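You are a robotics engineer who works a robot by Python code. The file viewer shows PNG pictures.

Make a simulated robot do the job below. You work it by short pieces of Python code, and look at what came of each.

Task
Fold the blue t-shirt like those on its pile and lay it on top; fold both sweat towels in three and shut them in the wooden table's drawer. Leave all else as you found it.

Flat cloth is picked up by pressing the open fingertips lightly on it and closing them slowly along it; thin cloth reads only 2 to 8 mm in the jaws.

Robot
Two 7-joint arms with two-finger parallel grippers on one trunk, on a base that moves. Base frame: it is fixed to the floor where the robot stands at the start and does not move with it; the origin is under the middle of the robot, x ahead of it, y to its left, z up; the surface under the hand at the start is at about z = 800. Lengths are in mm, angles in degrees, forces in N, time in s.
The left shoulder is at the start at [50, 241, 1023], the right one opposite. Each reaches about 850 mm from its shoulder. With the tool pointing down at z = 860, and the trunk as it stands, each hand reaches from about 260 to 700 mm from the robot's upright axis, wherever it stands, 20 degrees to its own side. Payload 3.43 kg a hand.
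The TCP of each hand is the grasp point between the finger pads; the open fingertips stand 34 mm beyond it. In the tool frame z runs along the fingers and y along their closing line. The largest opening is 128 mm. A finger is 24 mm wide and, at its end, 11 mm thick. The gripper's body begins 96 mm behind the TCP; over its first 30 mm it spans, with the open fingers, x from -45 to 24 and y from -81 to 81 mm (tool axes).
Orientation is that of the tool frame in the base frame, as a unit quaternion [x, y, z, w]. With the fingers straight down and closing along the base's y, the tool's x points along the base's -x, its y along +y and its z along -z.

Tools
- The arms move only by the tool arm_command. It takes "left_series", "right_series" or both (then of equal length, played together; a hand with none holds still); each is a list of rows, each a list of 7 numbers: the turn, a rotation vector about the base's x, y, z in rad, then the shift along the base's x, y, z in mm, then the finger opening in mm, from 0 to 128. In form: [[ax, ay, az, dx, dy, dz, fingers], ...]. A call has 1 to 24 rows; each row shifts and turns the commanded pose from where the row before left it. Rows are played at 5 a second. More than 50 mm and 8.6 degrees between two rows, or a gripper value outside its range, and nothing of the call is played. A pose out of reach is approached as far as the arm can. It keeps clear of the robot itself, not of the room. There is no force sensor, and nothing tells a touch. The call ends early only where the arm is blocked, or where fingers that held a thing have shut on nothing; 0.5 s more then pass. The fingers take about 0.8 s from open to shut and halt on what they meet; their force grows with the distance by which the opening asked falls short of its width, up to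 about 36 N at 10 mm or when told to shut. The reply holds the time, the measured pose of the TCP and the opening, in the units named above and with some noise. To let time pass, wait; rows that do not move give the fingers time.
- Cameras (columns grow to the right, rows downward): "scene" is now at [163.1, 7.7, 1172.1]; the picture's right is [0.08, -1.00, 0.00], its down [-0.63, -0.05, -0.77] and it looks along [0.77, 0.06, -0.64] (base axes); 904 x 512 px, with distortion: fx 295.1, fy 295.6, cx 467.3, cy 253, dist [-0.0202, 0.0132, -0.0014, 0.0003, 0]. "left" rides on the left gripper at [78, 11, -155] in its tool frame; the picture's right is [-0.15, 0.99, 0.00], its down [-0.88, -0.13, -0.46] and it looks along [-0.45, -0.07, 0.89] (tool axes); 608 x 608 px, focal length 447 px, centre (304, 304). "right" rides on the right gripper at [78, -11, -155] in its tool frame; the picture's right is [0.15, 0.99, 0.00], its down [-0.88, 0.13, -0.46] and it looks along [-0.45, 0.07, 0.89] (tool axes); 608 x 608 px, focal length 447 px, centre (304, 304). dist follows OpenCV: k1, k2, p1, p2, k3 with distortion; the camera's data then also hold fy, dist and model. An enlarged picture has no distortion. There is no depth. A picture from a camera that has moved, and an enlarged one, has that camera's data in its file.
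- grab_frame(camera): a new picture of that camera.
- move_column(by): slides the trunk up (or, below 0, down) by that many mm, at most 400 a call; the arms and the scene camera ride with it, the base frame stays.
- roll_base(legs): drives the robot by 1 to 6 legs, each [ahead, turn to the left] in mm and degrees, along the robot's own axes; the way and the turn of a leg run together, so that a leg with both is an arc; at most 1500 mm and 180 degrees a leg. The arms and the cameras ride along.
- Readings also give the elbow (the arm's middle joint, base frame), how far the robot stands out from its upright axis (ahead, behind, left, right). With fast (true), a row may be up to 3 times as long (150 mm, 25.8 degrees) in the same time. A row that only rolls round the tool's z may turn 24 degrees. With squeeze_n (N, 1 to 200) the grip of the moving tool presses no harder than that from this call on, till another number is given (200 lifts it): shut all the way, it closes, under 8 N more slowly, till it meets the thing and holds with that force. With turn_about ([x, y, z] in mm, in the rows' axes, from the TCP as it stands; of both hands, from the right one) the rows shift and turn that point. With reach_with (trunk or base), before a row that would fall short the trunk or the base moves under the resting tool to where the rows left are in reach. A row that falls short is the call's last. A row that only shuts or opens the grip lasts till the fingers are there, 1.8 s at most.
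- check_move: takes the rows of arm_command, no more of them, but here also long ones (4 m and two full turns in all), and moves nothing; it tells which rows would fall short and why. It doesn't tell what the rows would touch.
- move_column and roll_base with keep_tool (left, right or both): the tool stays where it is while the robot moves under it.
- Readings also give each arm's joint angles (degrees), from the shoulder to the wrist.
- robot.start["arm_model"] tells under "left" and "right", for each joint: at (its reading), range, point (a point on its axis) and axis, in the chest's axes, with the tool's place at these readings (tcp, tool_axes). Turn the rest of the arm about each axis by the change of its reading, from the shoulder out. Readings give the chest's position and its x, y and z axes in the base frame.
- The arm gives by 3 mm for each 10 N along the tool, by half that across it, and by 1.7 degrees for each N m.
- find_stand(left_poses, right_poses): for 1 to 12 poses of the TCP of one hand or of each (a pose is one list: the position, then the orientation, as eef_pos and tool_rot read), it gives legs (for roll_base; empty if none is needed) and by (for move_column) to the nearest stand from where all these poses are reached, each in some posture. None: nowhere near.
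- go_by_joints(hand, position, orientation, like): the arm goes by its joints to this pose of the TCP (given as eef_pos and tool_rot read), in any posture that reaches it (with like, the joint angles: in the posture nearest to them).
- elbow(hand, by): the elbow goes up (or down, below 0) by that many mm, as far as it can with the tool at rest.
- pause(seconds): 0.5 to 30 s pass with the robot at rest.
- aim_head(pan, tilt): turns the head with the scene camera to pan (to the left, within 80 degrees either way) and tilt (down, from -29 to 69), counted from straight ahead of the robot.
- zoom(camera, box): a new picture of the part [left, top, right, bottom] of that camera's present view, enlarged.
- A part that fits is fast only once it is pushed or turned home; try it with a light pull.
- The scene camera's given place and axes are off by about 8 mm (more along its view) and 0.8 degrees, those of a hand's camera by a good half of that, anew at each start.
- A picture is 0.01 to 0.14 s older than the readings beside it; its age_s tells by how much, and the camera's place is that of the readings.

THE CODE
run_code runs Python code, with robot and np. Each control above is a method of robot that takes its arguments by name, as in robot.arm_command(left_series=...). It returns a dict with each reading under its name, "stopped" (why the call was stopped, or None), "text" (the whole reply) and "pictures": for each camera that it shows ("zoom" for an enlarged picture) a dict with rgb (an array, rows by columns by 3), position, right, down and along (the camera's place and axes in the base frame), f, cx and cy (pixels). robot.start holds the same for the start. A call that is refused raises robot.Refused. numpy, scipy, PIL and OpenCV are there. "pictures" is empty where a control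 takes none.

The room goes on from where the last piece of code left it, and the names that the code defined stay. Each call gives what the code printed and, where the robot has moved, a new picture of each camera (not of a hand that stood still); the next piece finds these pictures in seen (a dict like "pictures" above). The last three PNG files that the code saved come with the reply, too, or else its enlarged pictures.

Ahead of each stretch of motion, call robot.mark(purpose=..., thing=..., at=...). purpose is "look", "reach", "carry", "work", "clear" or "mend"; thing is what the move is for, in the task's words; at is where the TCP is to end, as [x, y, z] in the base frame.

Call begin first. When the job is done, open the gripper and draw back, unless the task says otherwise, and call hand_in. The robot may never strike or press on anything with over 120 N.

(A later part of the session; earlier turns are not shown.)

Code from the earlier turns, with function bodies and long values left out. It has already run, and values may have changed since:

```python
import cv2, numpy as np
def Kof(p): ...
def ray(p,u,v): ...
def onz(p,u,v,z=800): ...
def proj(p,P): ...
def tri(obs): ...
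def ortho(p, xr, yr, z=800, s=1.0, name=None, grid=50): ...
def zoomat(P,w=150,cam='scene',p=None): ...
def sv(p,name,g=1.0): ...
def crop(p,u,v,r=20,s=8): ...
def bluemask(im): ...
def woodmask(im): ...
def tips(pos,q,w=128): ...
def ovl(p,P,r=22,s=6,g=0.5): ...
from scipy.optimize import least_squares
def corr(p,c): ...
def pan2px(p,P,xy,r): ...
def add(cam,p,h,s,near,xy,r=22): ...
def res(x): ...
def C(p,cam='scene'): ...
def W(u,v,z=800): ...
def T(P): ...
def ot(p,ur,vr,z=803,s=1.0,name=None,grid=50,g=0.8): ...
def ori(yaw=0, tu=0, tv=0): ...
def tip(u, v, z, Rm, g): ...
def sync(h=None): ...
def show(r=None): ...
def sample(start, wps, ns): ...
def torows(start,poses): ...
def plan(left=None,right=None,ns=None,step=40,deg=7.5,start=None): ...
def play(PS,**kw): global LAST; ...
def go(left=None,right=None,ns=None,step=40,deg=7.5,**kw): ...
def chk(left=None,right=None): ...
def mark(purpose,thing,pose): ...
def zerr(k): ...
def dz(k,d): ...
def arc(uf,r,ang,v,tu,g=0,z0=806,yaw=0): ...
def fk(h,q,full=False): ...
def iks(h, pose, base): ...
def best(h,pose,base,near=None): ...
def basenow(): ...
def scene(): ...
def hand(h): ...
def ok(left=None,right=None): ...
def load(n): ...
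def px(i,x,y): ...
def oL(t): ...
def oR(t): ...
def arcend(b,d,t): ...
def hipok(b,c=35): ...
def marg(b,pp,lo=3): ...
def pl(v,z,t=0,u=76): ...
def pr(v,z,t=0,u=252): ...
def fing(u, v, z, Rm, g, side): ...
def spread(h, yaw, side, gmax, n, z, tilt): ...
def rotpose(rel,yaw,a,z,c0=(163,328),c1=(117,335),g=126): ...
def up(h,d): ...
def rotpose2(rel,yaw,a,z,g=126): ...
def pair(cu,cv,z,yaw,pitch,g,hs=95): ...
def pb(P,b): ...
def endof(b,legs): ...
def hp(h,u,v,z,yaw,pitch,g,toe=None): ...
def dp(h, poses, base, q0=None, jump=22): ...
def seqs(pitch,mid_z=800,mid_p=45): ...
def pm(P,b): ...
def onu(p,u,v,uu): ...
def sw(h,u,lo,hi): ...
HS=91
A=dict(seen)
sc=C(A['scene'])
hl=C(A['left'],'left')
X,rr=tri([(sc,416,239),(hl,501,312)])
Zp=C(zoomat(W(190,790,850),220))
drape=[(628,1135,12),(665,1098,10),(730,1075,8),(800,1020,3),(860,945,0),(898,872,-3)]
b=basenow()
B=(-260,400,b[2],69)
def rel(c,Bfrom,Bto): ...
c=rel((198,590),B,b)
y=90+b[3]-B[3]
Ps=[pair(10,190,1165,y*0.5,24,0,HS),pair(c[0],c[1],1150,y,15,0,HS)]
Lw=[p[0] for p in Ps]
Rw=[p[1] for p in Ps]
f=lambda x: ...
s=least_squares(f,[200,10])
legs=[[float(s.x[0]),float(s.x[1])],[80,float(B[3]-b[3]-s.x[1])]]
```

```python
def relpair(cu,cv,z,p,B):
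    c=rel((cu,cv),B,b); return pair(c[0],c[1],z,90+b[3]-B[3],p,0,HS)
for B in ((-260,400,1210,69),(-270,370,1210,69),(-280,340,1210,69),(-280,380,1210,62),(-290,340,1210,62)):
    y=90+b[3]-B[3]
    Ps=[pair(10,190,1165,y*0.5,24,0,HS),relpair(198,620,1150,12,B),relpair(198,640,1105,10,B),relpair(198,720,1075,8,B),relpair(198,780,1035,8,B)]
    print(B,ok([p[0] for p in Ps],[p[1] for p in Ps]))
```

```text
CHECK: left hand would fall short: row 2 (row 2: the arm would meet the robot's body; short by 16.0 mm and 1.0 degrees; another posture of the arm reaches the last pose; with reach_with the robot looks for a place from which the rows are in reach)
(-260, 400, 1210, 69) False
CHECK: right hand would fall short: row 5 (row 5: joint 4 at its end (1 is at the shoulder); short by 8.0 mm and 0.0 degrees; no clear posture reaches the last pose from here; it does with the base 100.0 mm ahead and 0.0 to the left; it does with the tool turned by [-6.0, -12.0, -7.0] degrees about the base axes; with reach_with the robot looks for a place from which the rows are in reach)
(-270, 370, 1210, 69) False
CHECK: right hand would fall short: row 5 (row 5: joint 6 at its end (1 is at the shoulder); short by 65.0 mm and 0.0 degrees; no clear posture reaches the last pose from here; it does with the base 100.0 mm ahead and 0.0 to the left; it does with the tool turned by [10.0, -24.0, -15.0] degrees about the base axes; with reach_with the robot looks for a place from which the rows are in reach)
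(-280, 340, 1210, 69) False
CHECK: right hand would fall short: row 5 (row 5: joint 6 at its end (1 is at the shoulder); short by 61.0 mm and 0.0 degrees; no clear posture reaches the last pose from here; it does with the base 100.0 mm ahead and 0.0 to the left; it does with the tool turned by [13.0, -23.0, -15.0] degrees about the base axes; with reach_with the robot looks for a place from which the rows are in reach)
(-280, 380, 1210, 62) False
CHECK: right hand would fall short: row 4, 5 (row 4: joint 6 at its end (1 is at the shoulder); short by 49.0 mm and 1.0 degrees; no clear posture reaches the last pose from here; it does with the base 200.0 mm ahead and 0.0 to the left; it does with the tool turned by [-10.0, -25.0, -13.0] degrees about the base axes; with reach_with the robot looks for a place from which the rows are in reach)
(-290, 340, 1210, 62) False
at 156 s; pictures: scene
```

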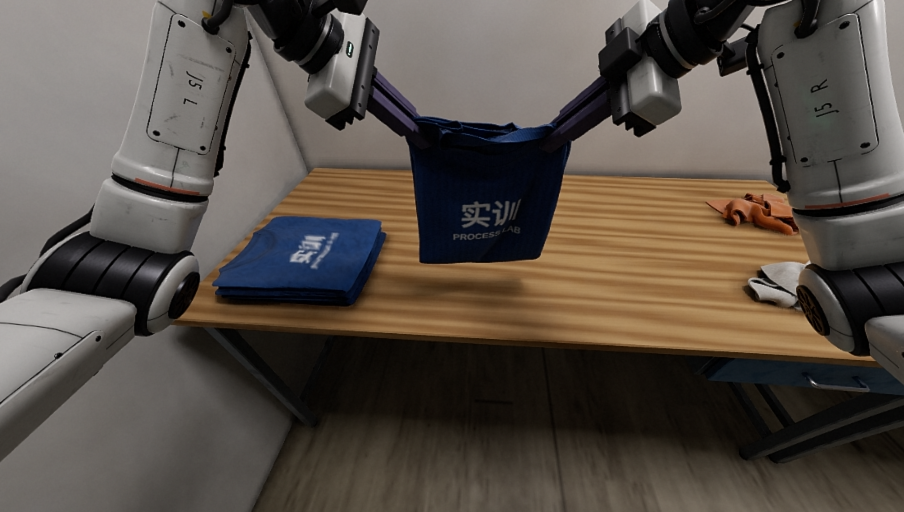

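```python
B=(-270,370,1210,69); B2=arcend(B,165,0); y=90+b[3]-B[3]
Ps=[pair(10,190,1165,y*0.5,24,0,HS),relpair(198,620,1150,12,B),relpair(198,750,1055,8,B),relpair(198,750,1055,8,B2),relpair(198,830,980,4,B2),relpair(198,898,872,0,B2)]
good=ok([p[0] for p in Ps],[p[1] for p in Ps]); print(good,np.round(B2))
f=lambda x: np.array(endof(b,[[x[0],x[1]],[60,B[3]-b[3]-x[1]]]))[:2]-B[:2]
s=least_squares(f,[200,10]); legs=[[float(s.x[0]),float(s.x[1])],[60,float(B[3]-b[3]-s.x[1])]]; print(legs,np.round(endof(b,legs)))
if good:
    mark('carry','blue t-shirt',pair(198,898,872,90,0,0,HS)[0]); go([p[0] for p in Ps[:2]],[p[1] for p in Ps[:2]],ns=[7,8])
```

```text
True [-211.  524. 1210.   69.]
[[190.12249749081525, -1.7370546918992946], [60, 66.87711375715261]] [-270.  370. 1210.   69.]
left tip [-121.3   90.2 1150.3] err [-0.8 -0.   0.3] rot err 0.2 w 7.6 j [119, -14, -84, 83, -87, 72, 31] elb [-210.  492. 1361.]
right tip [ -45.1  -75.6 1150.9] err [-1.1 -0.8  0.8] rot err 0.4 w 8.2 j [106, 70, -80, 65, -60, 115, 75] elb [-304. -187. 1253.]
t 160.6 base [-506.1  327.1 1215.4] hdg 3.9 stands [500.0, 280.0, 300.0, 630.0] stopped None
at 161 s; pictures: scene, right, left
```

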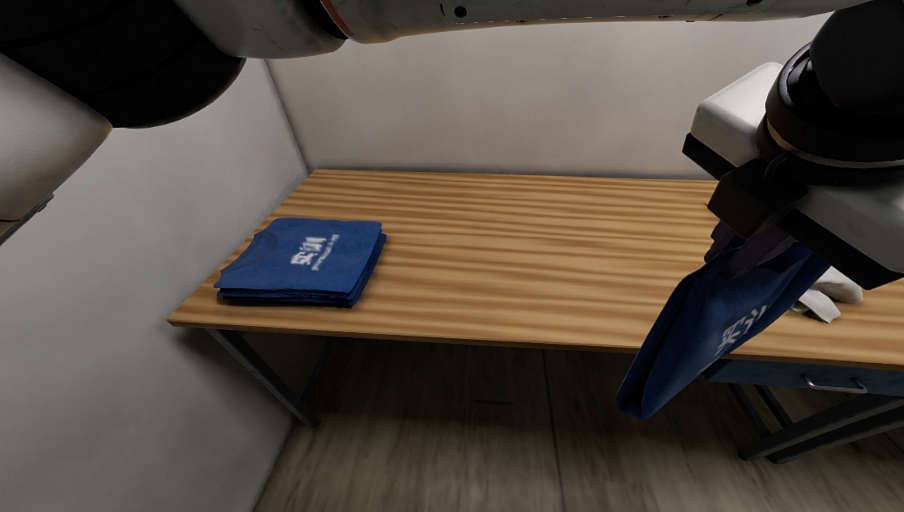

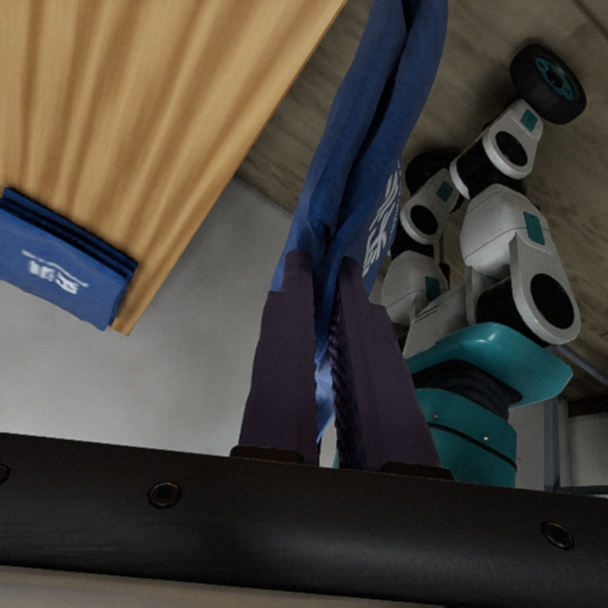

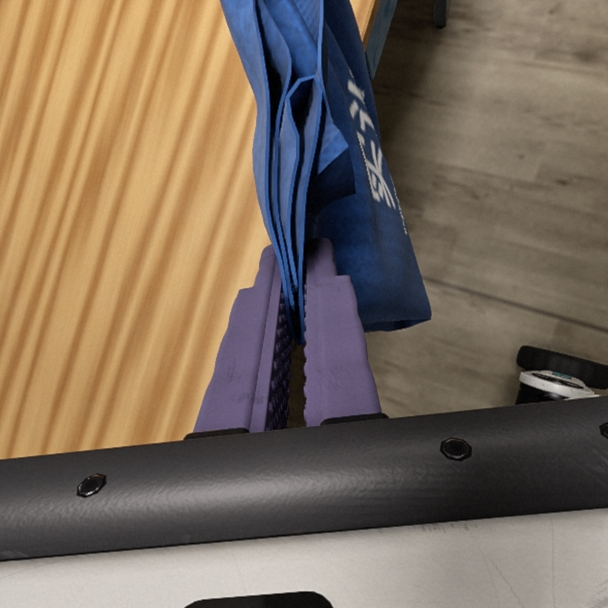

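```python
LAST=robot.roll_base(legs=legs); sync(); show()
robot.aim_head(pan=-25,tilt=45)
A={'scene':scene(),'left':hand('left'),'right':hand('right')}
```

```text
left tip [ 101.7  617.2 1151.1] err [0. 0. 0.] rot err 0.0 w 7.6 j [119, -15, -84, 83, -87, 72, 32] elb [-300.  706. 1362.]
right tip [ 283.7  617.6 1150.6] err [0. 0. 0.] rot err 0.0 w 8.2 j [106, 70, -80, 65, -61, 115, 75] elb [ 277.  336. 1253.]
t 168.1 base [-275.   367.8 1215.2] hdg 69.0 stands [500.0, 280.0, 300.0, 630.0] stopped None
at 170 s; pictures: scene, right, left
```

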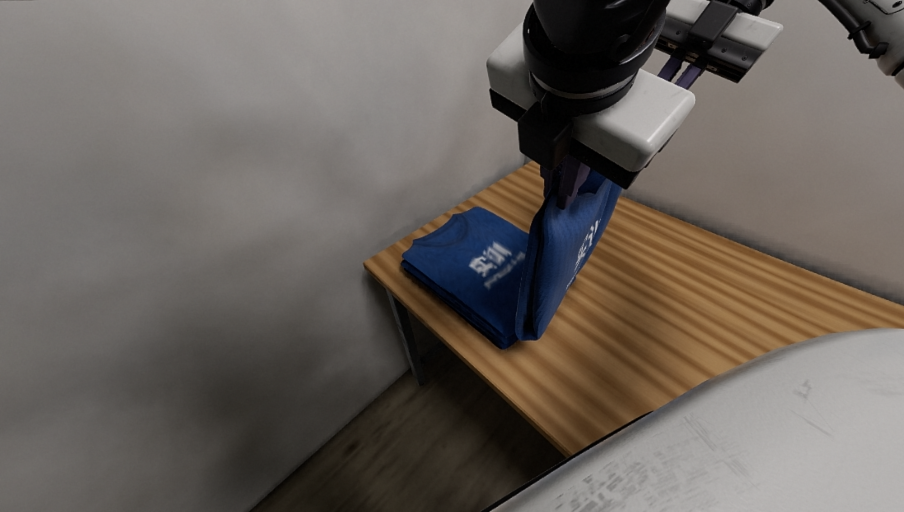

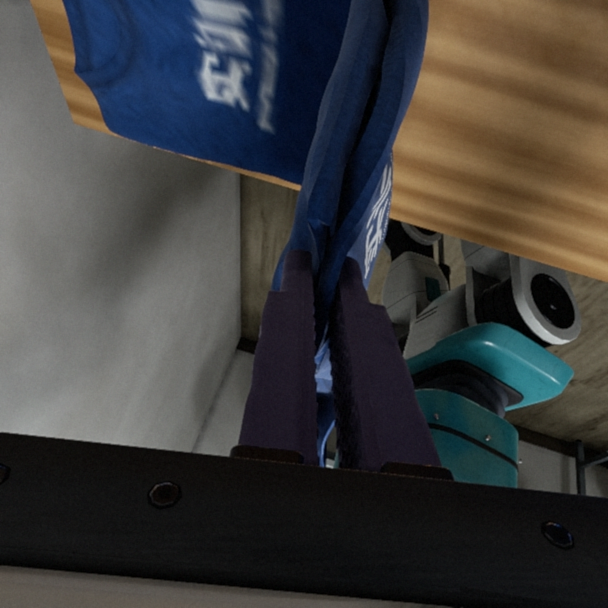

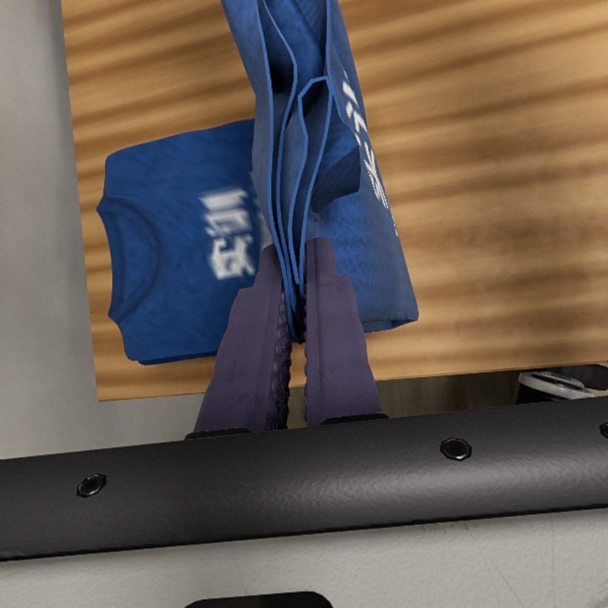

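```python
X,rr=tri([(A['scene'],537,339),(A['left'],418,319)]); print('near bottom',T(X),rr)
for z in (880,890,900): print('far bottom (right cam top edge)',T(onz(A['right'],405,0,z)))
for nm,o in (('collar far',[(A['scene'],456,213),(A['left'],96,209)]),('collar near',[(A['scene'],413,240),(A['left'],108,315)]),('shoulder near',[(A['scene'],403,255),(A['left'],129,360)])):
    X,rr=tri(o); print(nm,T(X),rr)
sv(np.hstack([ot(A['left'],(0,400),(520,1020),850,1.3),ot(A['right'],(0,400),(520,1020),850,1.3)]),'a.png')
sv(zoomat(W(150,640,900),200),'b.png',0.6)
```

```text
near bottom [ 66.5 577.1 908.2] [0.1 0.1]
far bottom (right cam top edge) [287.9 625.7 880. ]
far bottom (right cam top edge) [291.8 625.3 890. ]
far bottom (right cam top edge) [295.6 624.9 900. ]
collar far [258.1 967.3 857. ] [1.2 1.2]
collar near [119.  984.  836.4] [0.2 0.2]
shoulder near [ 56.4 939.  859.4] [0.5 0.5]
at 170 s; pictures: a.png, b.png
```

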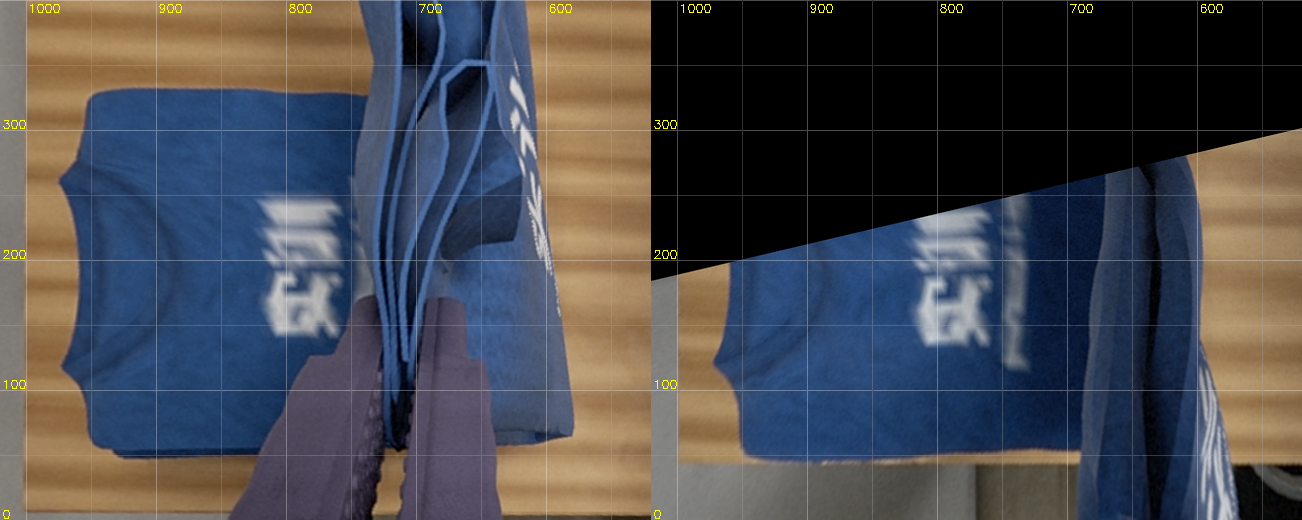

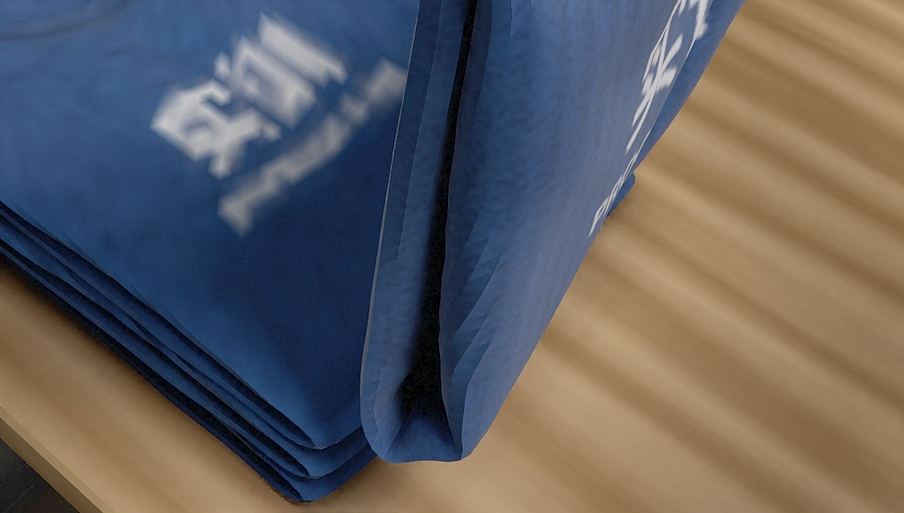

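```python
Ps=[pair(191,641,1135,78,11,0,HS),pair(191,646,1108,78,10,0,HS),pair(192,680,1088,79,9,0,HS),pair(193,758,1050,82,8,0,HS)]
Lw=[p[0] for p in Ps];Rw=[p[1] for p in Ps]
if ok(Lw,Rw):
    mark('carry','blue t-shirt',pair(193,898,872,90,0,0,HS)[0]); go(Lw,Rw,ns=[3,2,3,4])
    sv(zoomat(W(170,680,900),240),'b.png',0.6)
    sv(np.hstack([ot(hand('left'),(0,400),(520,1020),860,1.3),ot(scene(),(0,400),(520,1020),860,1.3)]),'a.png')
```

```text
left tip [ 102.4  771.4 1049.3] err [-0.5  0.8 -0.8] rot err 0.2 w 7.6 j [99, -4, -90, 71, -88, 62, -2] elb [-336.  771. 1265.]
right tip [ 282.8  746.3 1049.5] err [-0.4  0.8 -0.5] rot err 0.4 w 8.2 j [95, 52, -83, 45, -64, 101, 74] elb [ 257.  440. 1234.]
t 173.1 base [-275.   368.2 1215.2] hdg 69.1 stands [620.0, 280.0, 300.0, 580.0] stopped None
at 174 s; pictures: scene, right, left, b.png, a.png
```

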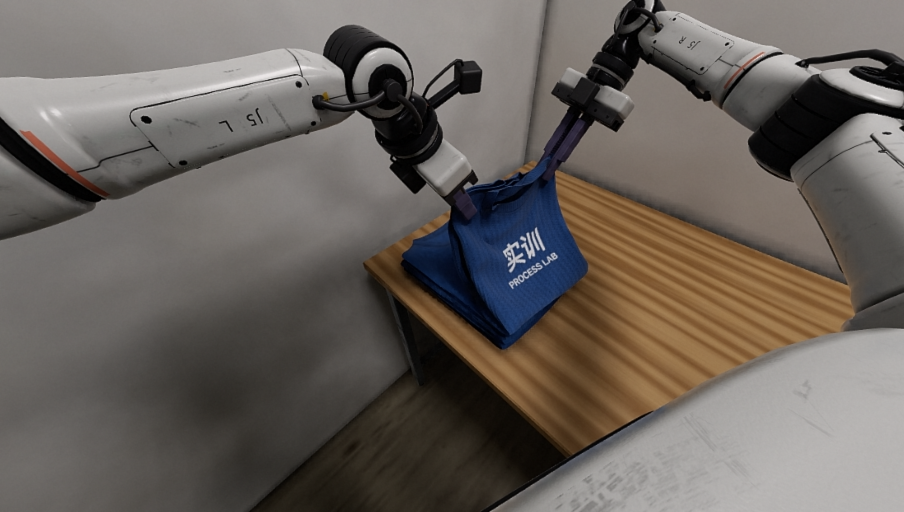

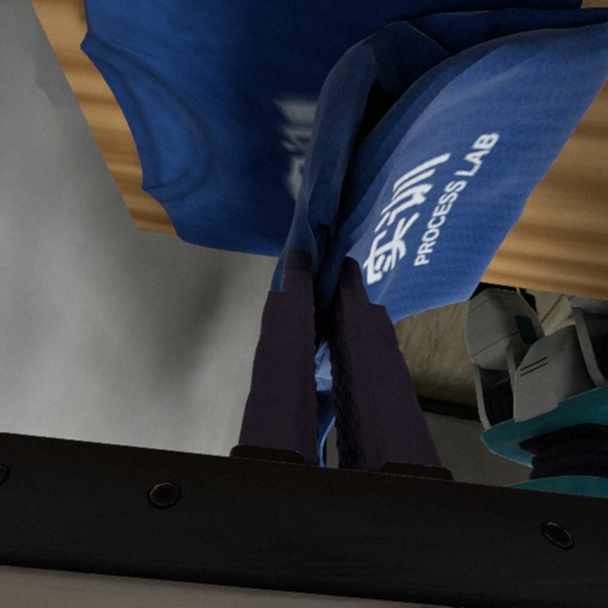

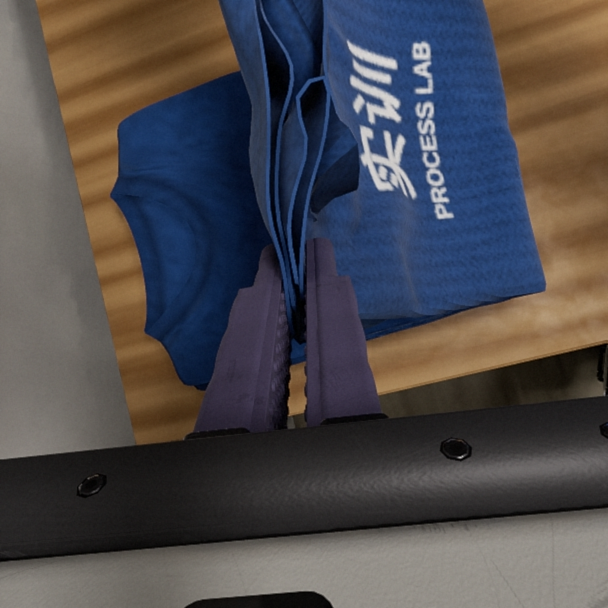

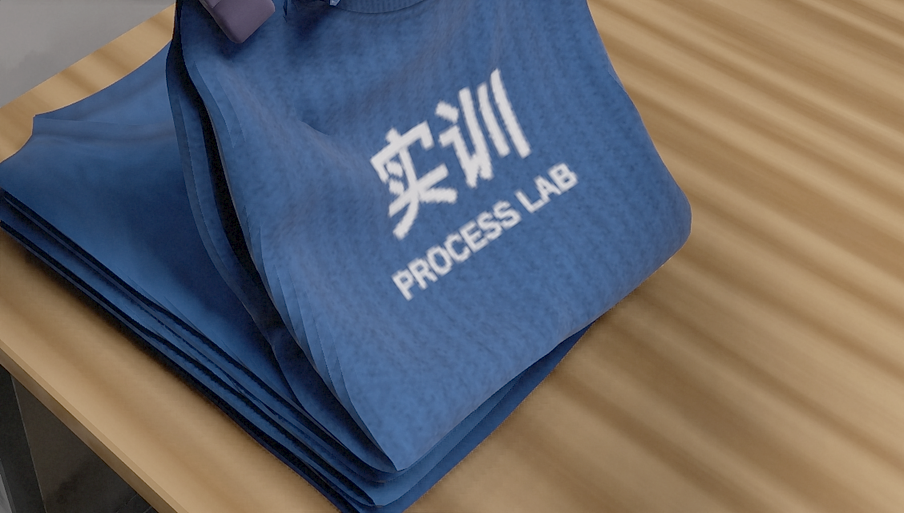

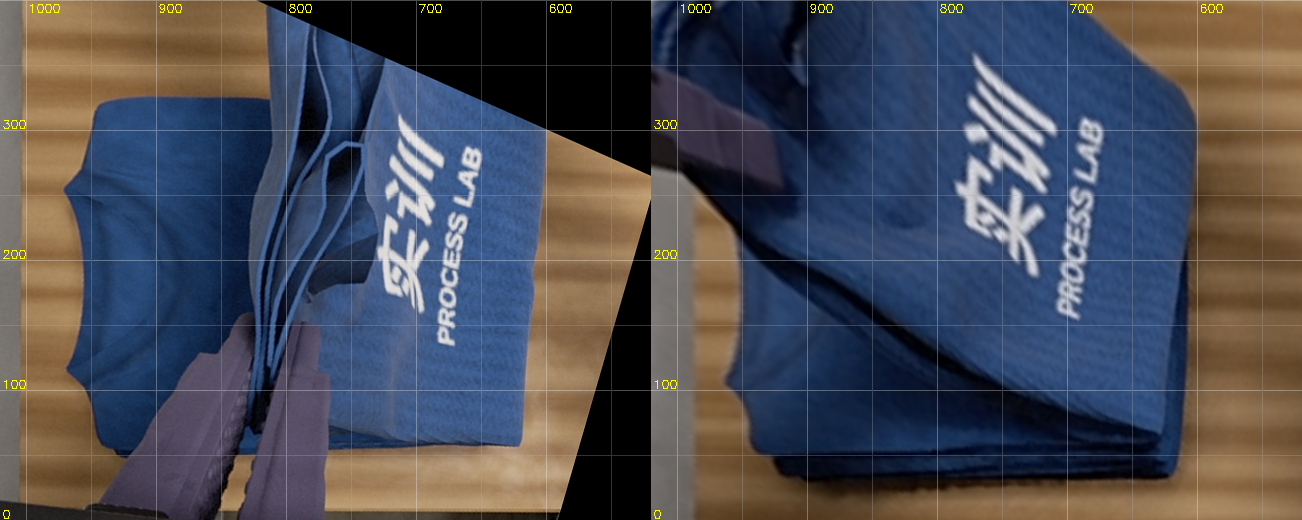

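```python
LAST=robot.roll_base(legs=[[165,0]],keep_tool='both'); show(); sync()
Ps=[pair(193,835,985,88,4,0,HS),pair(193,878,920,91,1,0,HS),pair(193,890,895,92,-1,0,HS)]
Lw=[p[0] for p in Ps];Rw=[p[1] for p in Ps]
if ok(Lw,Rw):
    go(Lw,Rw,ns=[4,3,2])
    sv(zoomat(W(190,790,870),280),'b.png',0.6)
    sv(np.hstack([ot(hand('left'),(0,400),(520,1020),865,1.3),ot(scene(),(0,400),(520,1020),865,1.3)]),'a.png')
```

```text
left tip [ 103.1  770.  1049.3] err [ 0.3 -0.4 -0.7] rot err 0.4 w 7.6 j [107, -2, -91, 104, -96, 62, 33] elb [-286.  920. 1305.]
right tip [ 282.8  745.2 1049.9] err [-0.2 -0.  -0.2] rot err 0.3 w 8.2 j [91, 86, -79, 94, -58, 96, 88] elb [ 329.  412. 1220.]
t 177.4 base [-216.   522.4 1215.4] hdg 69.0 stands [460.0, 280.0, 290.0, 600.0] stopped None
left tip [102.6 886.7 894.9] err [ 0.5 -0.1 -0.1] rot err 0.3 w 7.6 j [87, 5, -103, 89, -104, 49, 24] elb [-320.  948. 1196.]
right tip [283.6 893.2 895.3] err [-0.3 -0.   0.3] rot err 0.1 w 8.6 j [79, 43, -86, 44, -66, 95, 67] elb [ 296.  630. 1171.]
t 179.8 base [-216.2  522.3 1215.5] hdg 69.0 stands [630.0, 280.0, 300.0, 510.0] stopped None
at 181 s; pictures: scene, right, left, b.png, a.png
```

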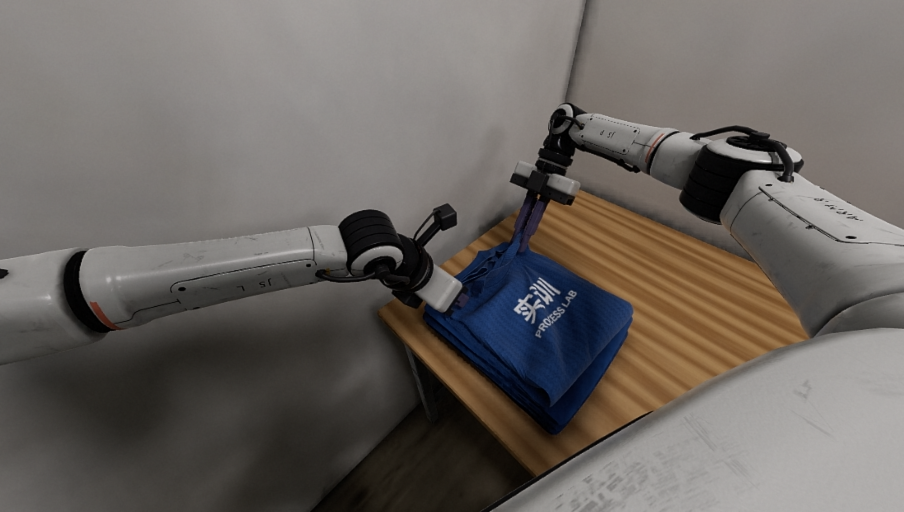

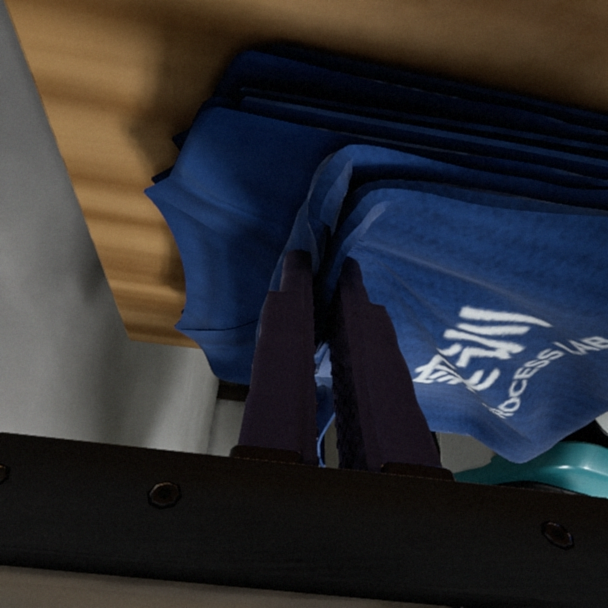

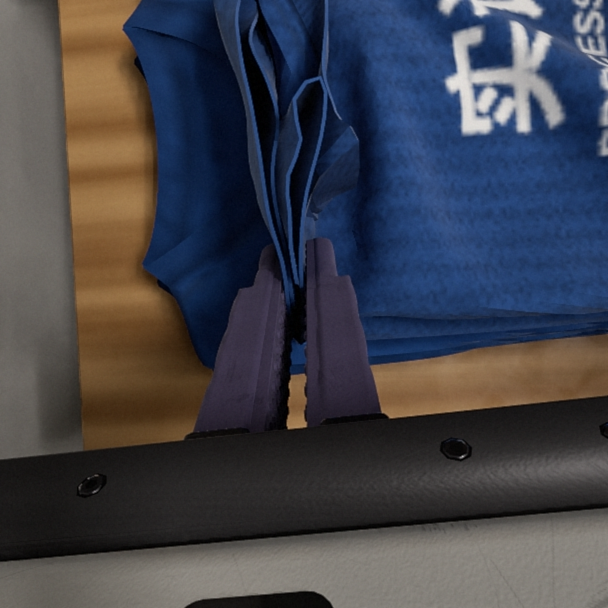

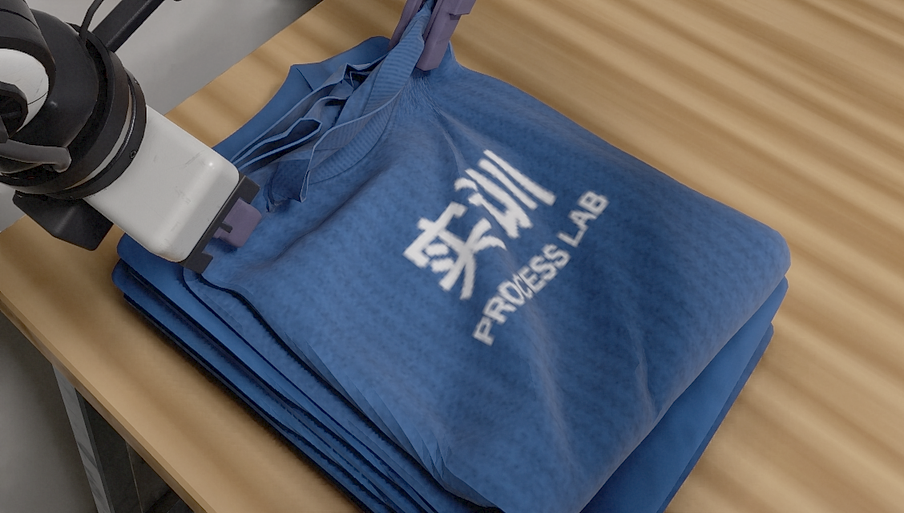

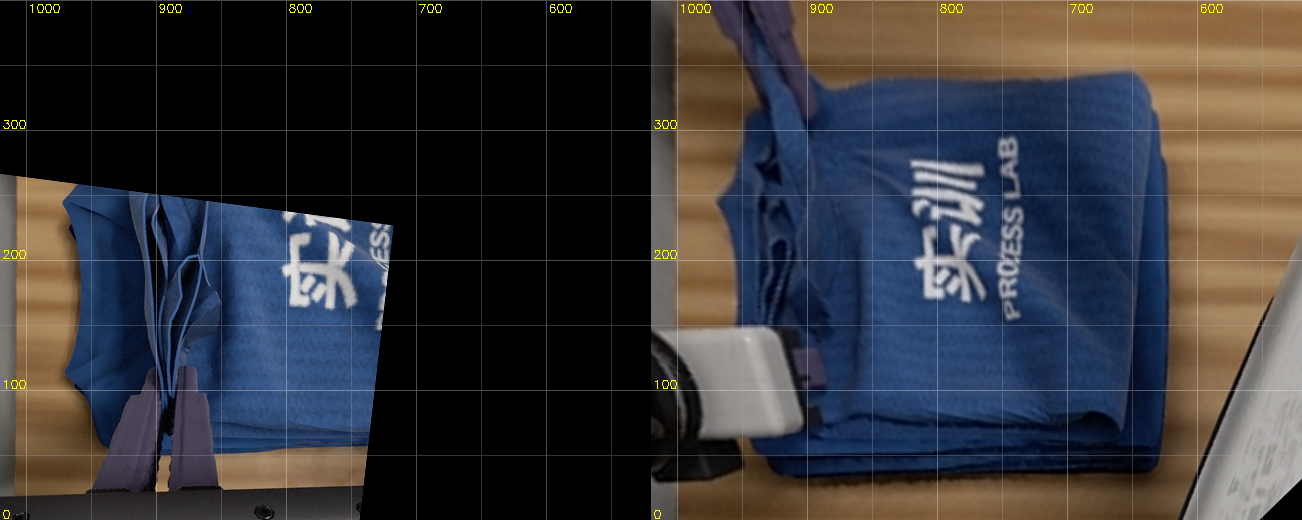

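```python
def hpf(h,u,v,z,yaw,pitch,g):
    q=hp(h,u,v,z,yaw,pitch,g); return fing(u,v,z,q[1],g,(0,-1))
Lw=[hp('left',102,882,880,90,-12,0),hpf('left',102,873,882,90,-10,35),hpf('left',102,878,884,90,0,70)]
Rw=[hp('right',284,892,878,90,-3,0),hpf('right',284,883,880,90,2,35),hpf('right',284,888,882,90,10,70)]
if ok(Lw,Rw):
    mark('clear','blue t-shirt',Lw[-1]); go(Lw,Rw,ns=[2,3,3])
    sv(zoomat(W(190,790,870),280),'b.png',0.6)
    sv(np.hstack([ot(hand('left'),(0,400),(520,1020),865,1.3),ot(scene(),(0,400),(520,1020),865,1.3)]),'a.png')
```

```text
left tip [102.4 918.7 884.5] err [0.4 0.1 0.5] rot err 0.2 w 70.3 j [87, 6, -104, 84, -99, 46, 13] elb [-323.  948. 1193.]
right tip [284.8 927.7 889.9] err [ 0.8 -0.3  0.9] rot err 0.2 w 70.0 j [76, 47, -82, 49, -64, 84, 64] elb [ 304.  613. 1163.]
t 182.7 base [-216.2  522.  1215.8] hdg 69.0 stands [630.0, 280.0, 310.0, 520.0] stopped None
at 184 s; pictures: scene, right, left, b.png, a.png
```

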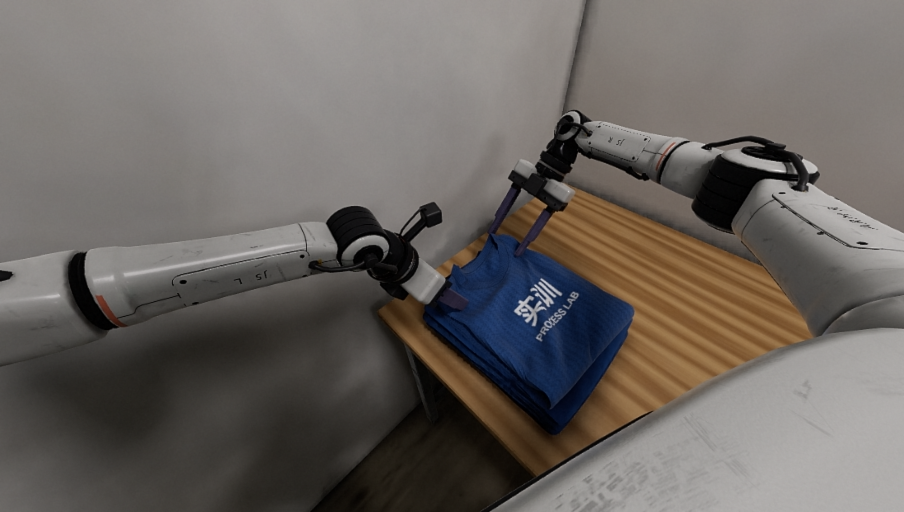

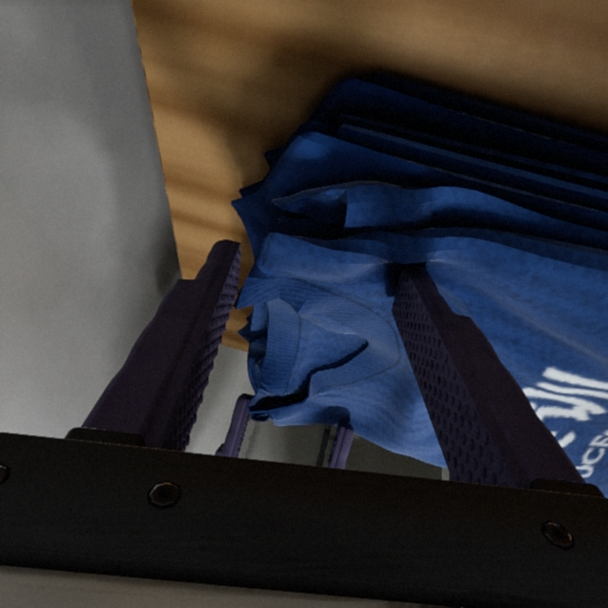

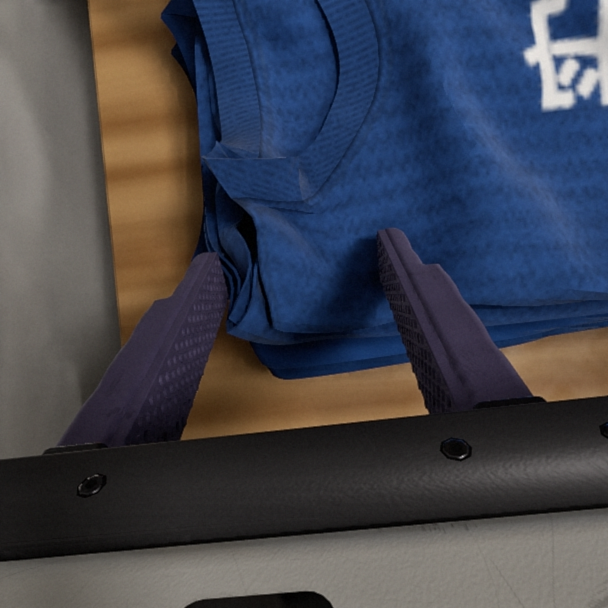

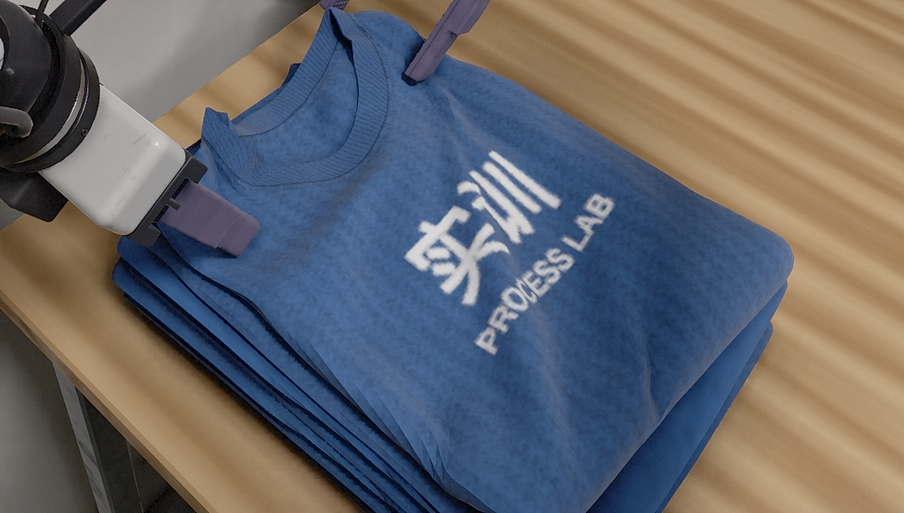

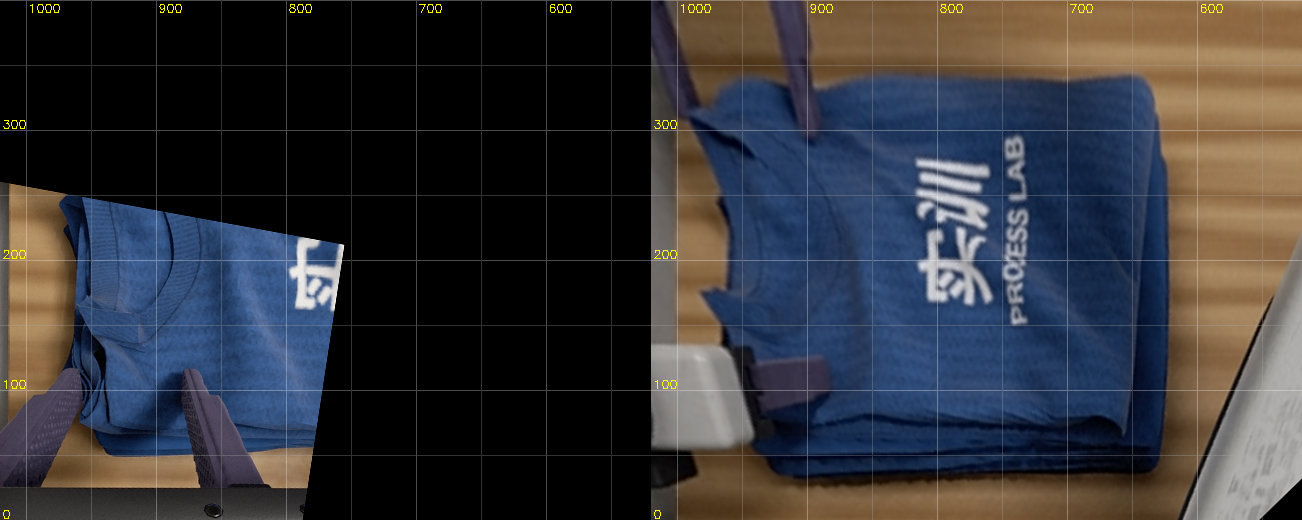

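```python
Lw=[hp('left',85,915,925,90,2,70),tip(20,800,1010,ori(170,10,5),60)]
Rw=[hp('right',298,922,930,90,10,70),tip(300,730,1020,ori(-180,-8,10),60)]
if ok(Lw,Rw):
    mark('clear','blue t-shirt',Lw[-1]); go(Lw,Rw,ns=[2,5])
    Z1_=C(zoomat(W(190,790,870),280)); sv(Z1_,'b.png',0.6)
    sv(np.hstack([ot(hand('left'),(0,400),(520,1020),875,1.3),ot(scene(),(0,400),(520,1020),875,1.3)]),'a.png')
```

```text
left tip [  19.6  799.9 1010.1] err [-0.5 -0.2  0. ] rot err 0.4 w 60.4 j [110, -2, -95, 101, -82, 75, 24] elb [-289.  917. 1317.]
right tip [ 299.8  730.1 1020.2] err [-0.4 -0.2  0.1] rot err 0.5 w 61.1 j [95, 90, -82, 112, -78, 91, 92] elb [ 323.  388. 1220.]
t 185.9 base [-216.3  522.2 1215.2] hdg 69.0 stands [430.0, 280.0, 290.0, 610.0] stopped None
at 186 s; pictures: scene, right, left, b.png, a.png
```

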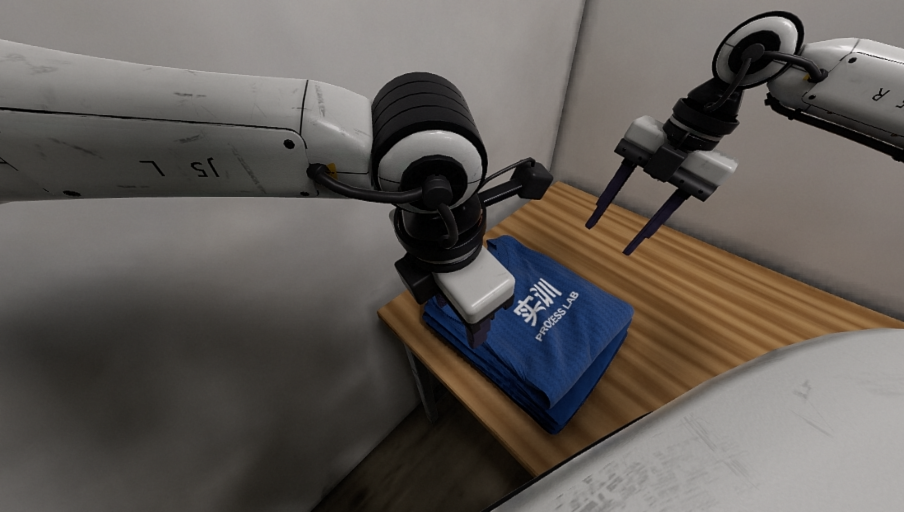

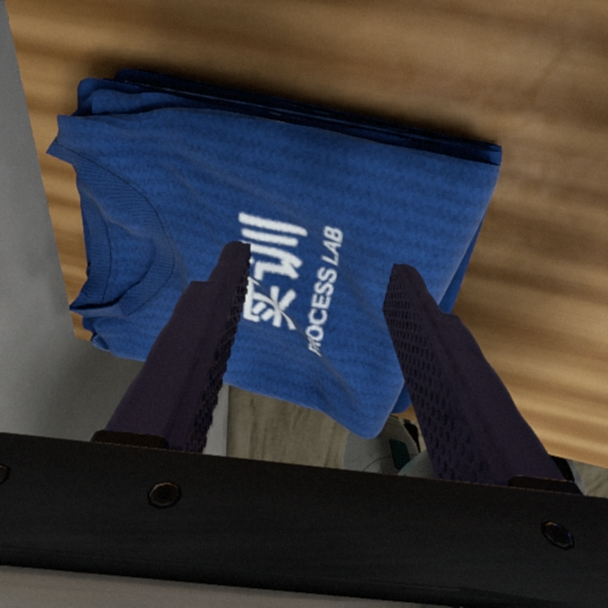

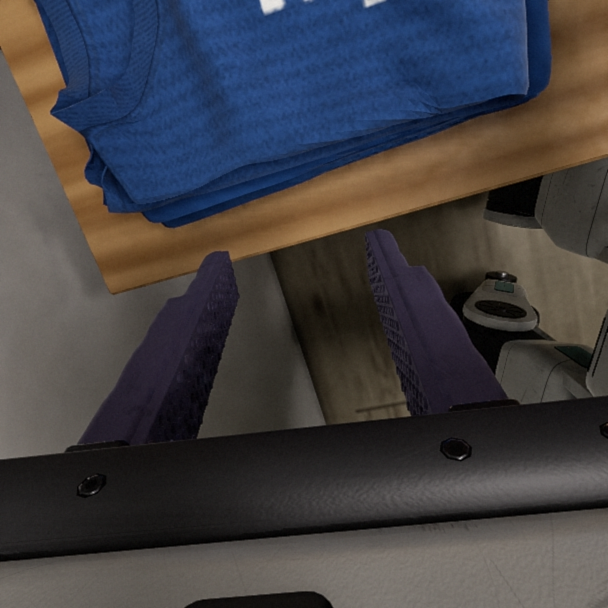

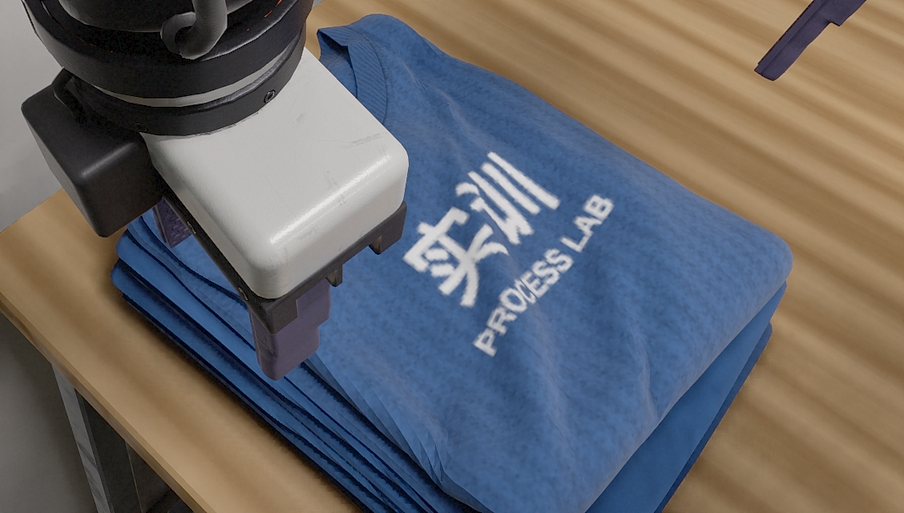

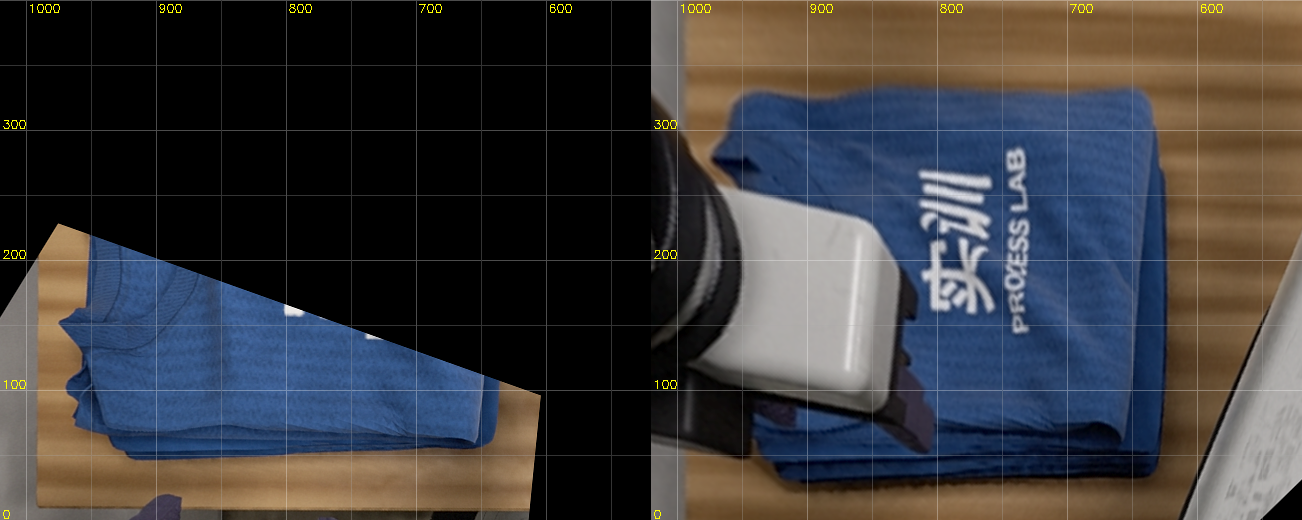

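```python
A={'scene':scene(),'left':hand('left'),'right':hand('right')}
for nm,o in (('near fold corner',[(A['scene'],550,408),(A['left'],528,92),(A['right'],374,437)]),('collar near',[(A['left'],51,111),(A['right'],69,307)]),('far fold',[(A['scene'],631,307),(A['right'],498,166)]),('collar far',[(A['scene'],487,241),(A['right'],47,151)]),('B',[(Z1_,603,202),(A['right'],333,230)]),('P',[(Z1_,492,353),(A['right'],319,354)]),('char',[(Z1_,496,153),(A['right'],240,213)])):
    X,rr=tri(o); print(nm,T(X),rr)
sv(robot.zoom(camera='right',box=[30,40,530,540])['pictures']['zoom'],'a.png',0.6); sv(zoomat(W(90,680,870),150),'b.png',0.5)
```

```text
near fold corner [ 58.1 659.1 891. ] [3.  2.4 3.2]
collar near [144.2 953.9 906.8] [1.1 1.1]
far fold [323.  642.1 880.2] [1.7 1.7]
collar far [272.2 967.7 879.9] [0.7 0.7]
B [263.5 735.6 896.3] [1.3 1.3]
P [139.8 729.  886.8] [1. 1.]
char [258.2 806.5 888.6] [1.7 1.7]
at 186 s; pictures: a.png, b.png
```

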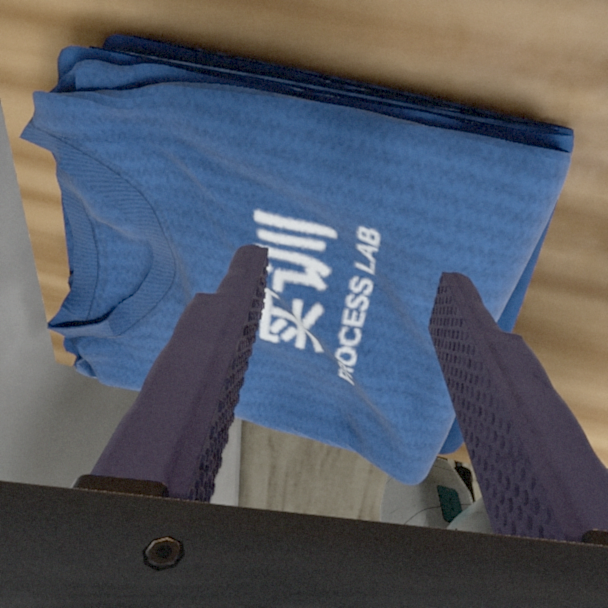

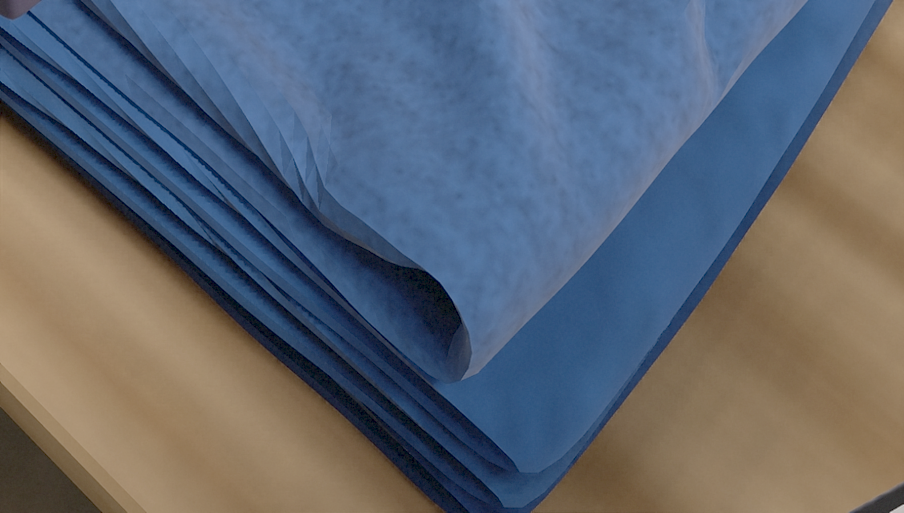

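```python
b=basenow()
for d in (0,-60,-120,-180):
    bb=arcend(b,d,0)
    for tu in (0,15,30):
        print(d,tu,best('left',tip(92,705,868,ori(180,tu),60),bb)[:2],best('left',tip(92,705,868,ori(180,tu),60),bb)[3],best('right',tip(280,705,868,ori(180,0),60),bb)[:2])
```

```text
0 0 (-5, [72, -28, -90, 70, -108, 92, 29]) 524 (25, [87, 85, -102, 119, -98, 77, 104])
0 15 (7, [66, -16, -89, 91, -122, 85, 36]) 457 (25, [87, 85, -102, 119, -98, 77, 104])
0 30 (17, [58, -6, -90, 106, -139, 78, 39]) 400 (25, [87, 85, -102, 119, -98, 77, 104])
-60 0 (-5, [76, -28, -90, 58, -104, 89, 18]) 553 (38, [94, 74, -109, 106, -93, 75, 101])
-60 15 (8, [73, -15, -91, 82, -114, 78, 28]) 487 (38, [94, 74, -109, 106, -93, 75, 101])
-60 30 (19, [66, -4, -90, 98, -130, 69, 34]) 431 (38, [94, 74, -109, 106, -93, 75, 101])
-120 0 (-9, [77, -32, -90, 40, -102, 86, 4]) 587 (39, [90, 65, -104, 92, -90, 76, 96])
-120 15 (8, [74, -15, -89, 70, -110, 75, 17]) 522 (39, [90, 65, -104, 92, -90, 76, 96])
-120 30 (20, [70, -3, -90, 88, -122, 62, 25]) 467 (39, [90, 65, -104, 92, -90, 76, 96])
-180 0 (-99, None) 624 (40, [91, 54, -107, 75, -85, 75, 89])
-180 15 (4, [77, -19, -89, 54, -104, 72, 4]) 561 (40, [91, 54, -107, 75, -85, 75, 89])
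-180 30 (18, [73, -5, -91, 75, -113, 57, 14]) 508 (40, [91, 54, -107, 75, -85, 75, 89])
at 186 s; pictures: none, as the robot has not moved
```

```python
oLp=ori(180,24); oRp=ori(-180,0)
Lw=[tip(88,700,925,oLp,50),tip(95,698,868,oLp,50)]; Rw=[tip(276,705,930,oRp,56),tip(276,705,866,oRp,56)]
Lw2=[tip(88,700,930,oLp,50),tip(0,790,1010,ori(165,15,5),50)]; Rw2=[tip(276,705,935,oRp,56),tip(290,735,1015,ori(-180,-5,5),56)]
if ok(Lw+Lw2,Rw+Rw2):
    mark('work','blue t-shirt',Lw[-1]); go(Lw,Rw,ns=[4,4])
    mark('clear','blue t-shirt',Lw2[-1]); go(Lw2,Rw2,ns=[2,4])
    Z1_=C(zoomat(W(190,790,870),280)); sv(Z1_,'a.png',0.6); sv(zoomat(W(90,680,870),150),'b.png',0.5)
```

```text
left tip [ 94.7 697.7 871.9] err [-0.5 -0.4  3.8] rot err 0.5 w 49.5 j [94, -17, -111, 100, -112, 53, 59] elb [-219.  888. 1232.]
right tip [275.9 705.4 869.5] err [-0.   0.2  3.5] rot err 0.3 w 54.8 j [78, 85, -92, 119, -98, 78, 104] elb [ 330.  416. 1205.]
t 188.0 base [-217.4  521.6 1216.4] hdg 69.0 stands [420.0, 280.0, 300.0, 610.0] stopped None
left tip [  -0.7  789.7 1010.9] err [-0.8 -0.2  0.9] rot err 0.4 w 49.2 j [111, 4, -96, 112, -86, 70, 25] elb [-320.  927. 1325.]
right tip [ 289.9  734.9 1016. ] err [-0.  -0.2  1. ] rot err 0.2 w 55.1 j [90, 85, -77, 112, -81, 96, 98] elb [ 331.  417. 1220.]
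t 189.8 base [-216.1  522.1 1215.3] hdg 69.0 stands [440.0, 280.0, 300.0, 610.0] stopped None
at 190 s; pictures: scene, right, left, a.png, b.png
```

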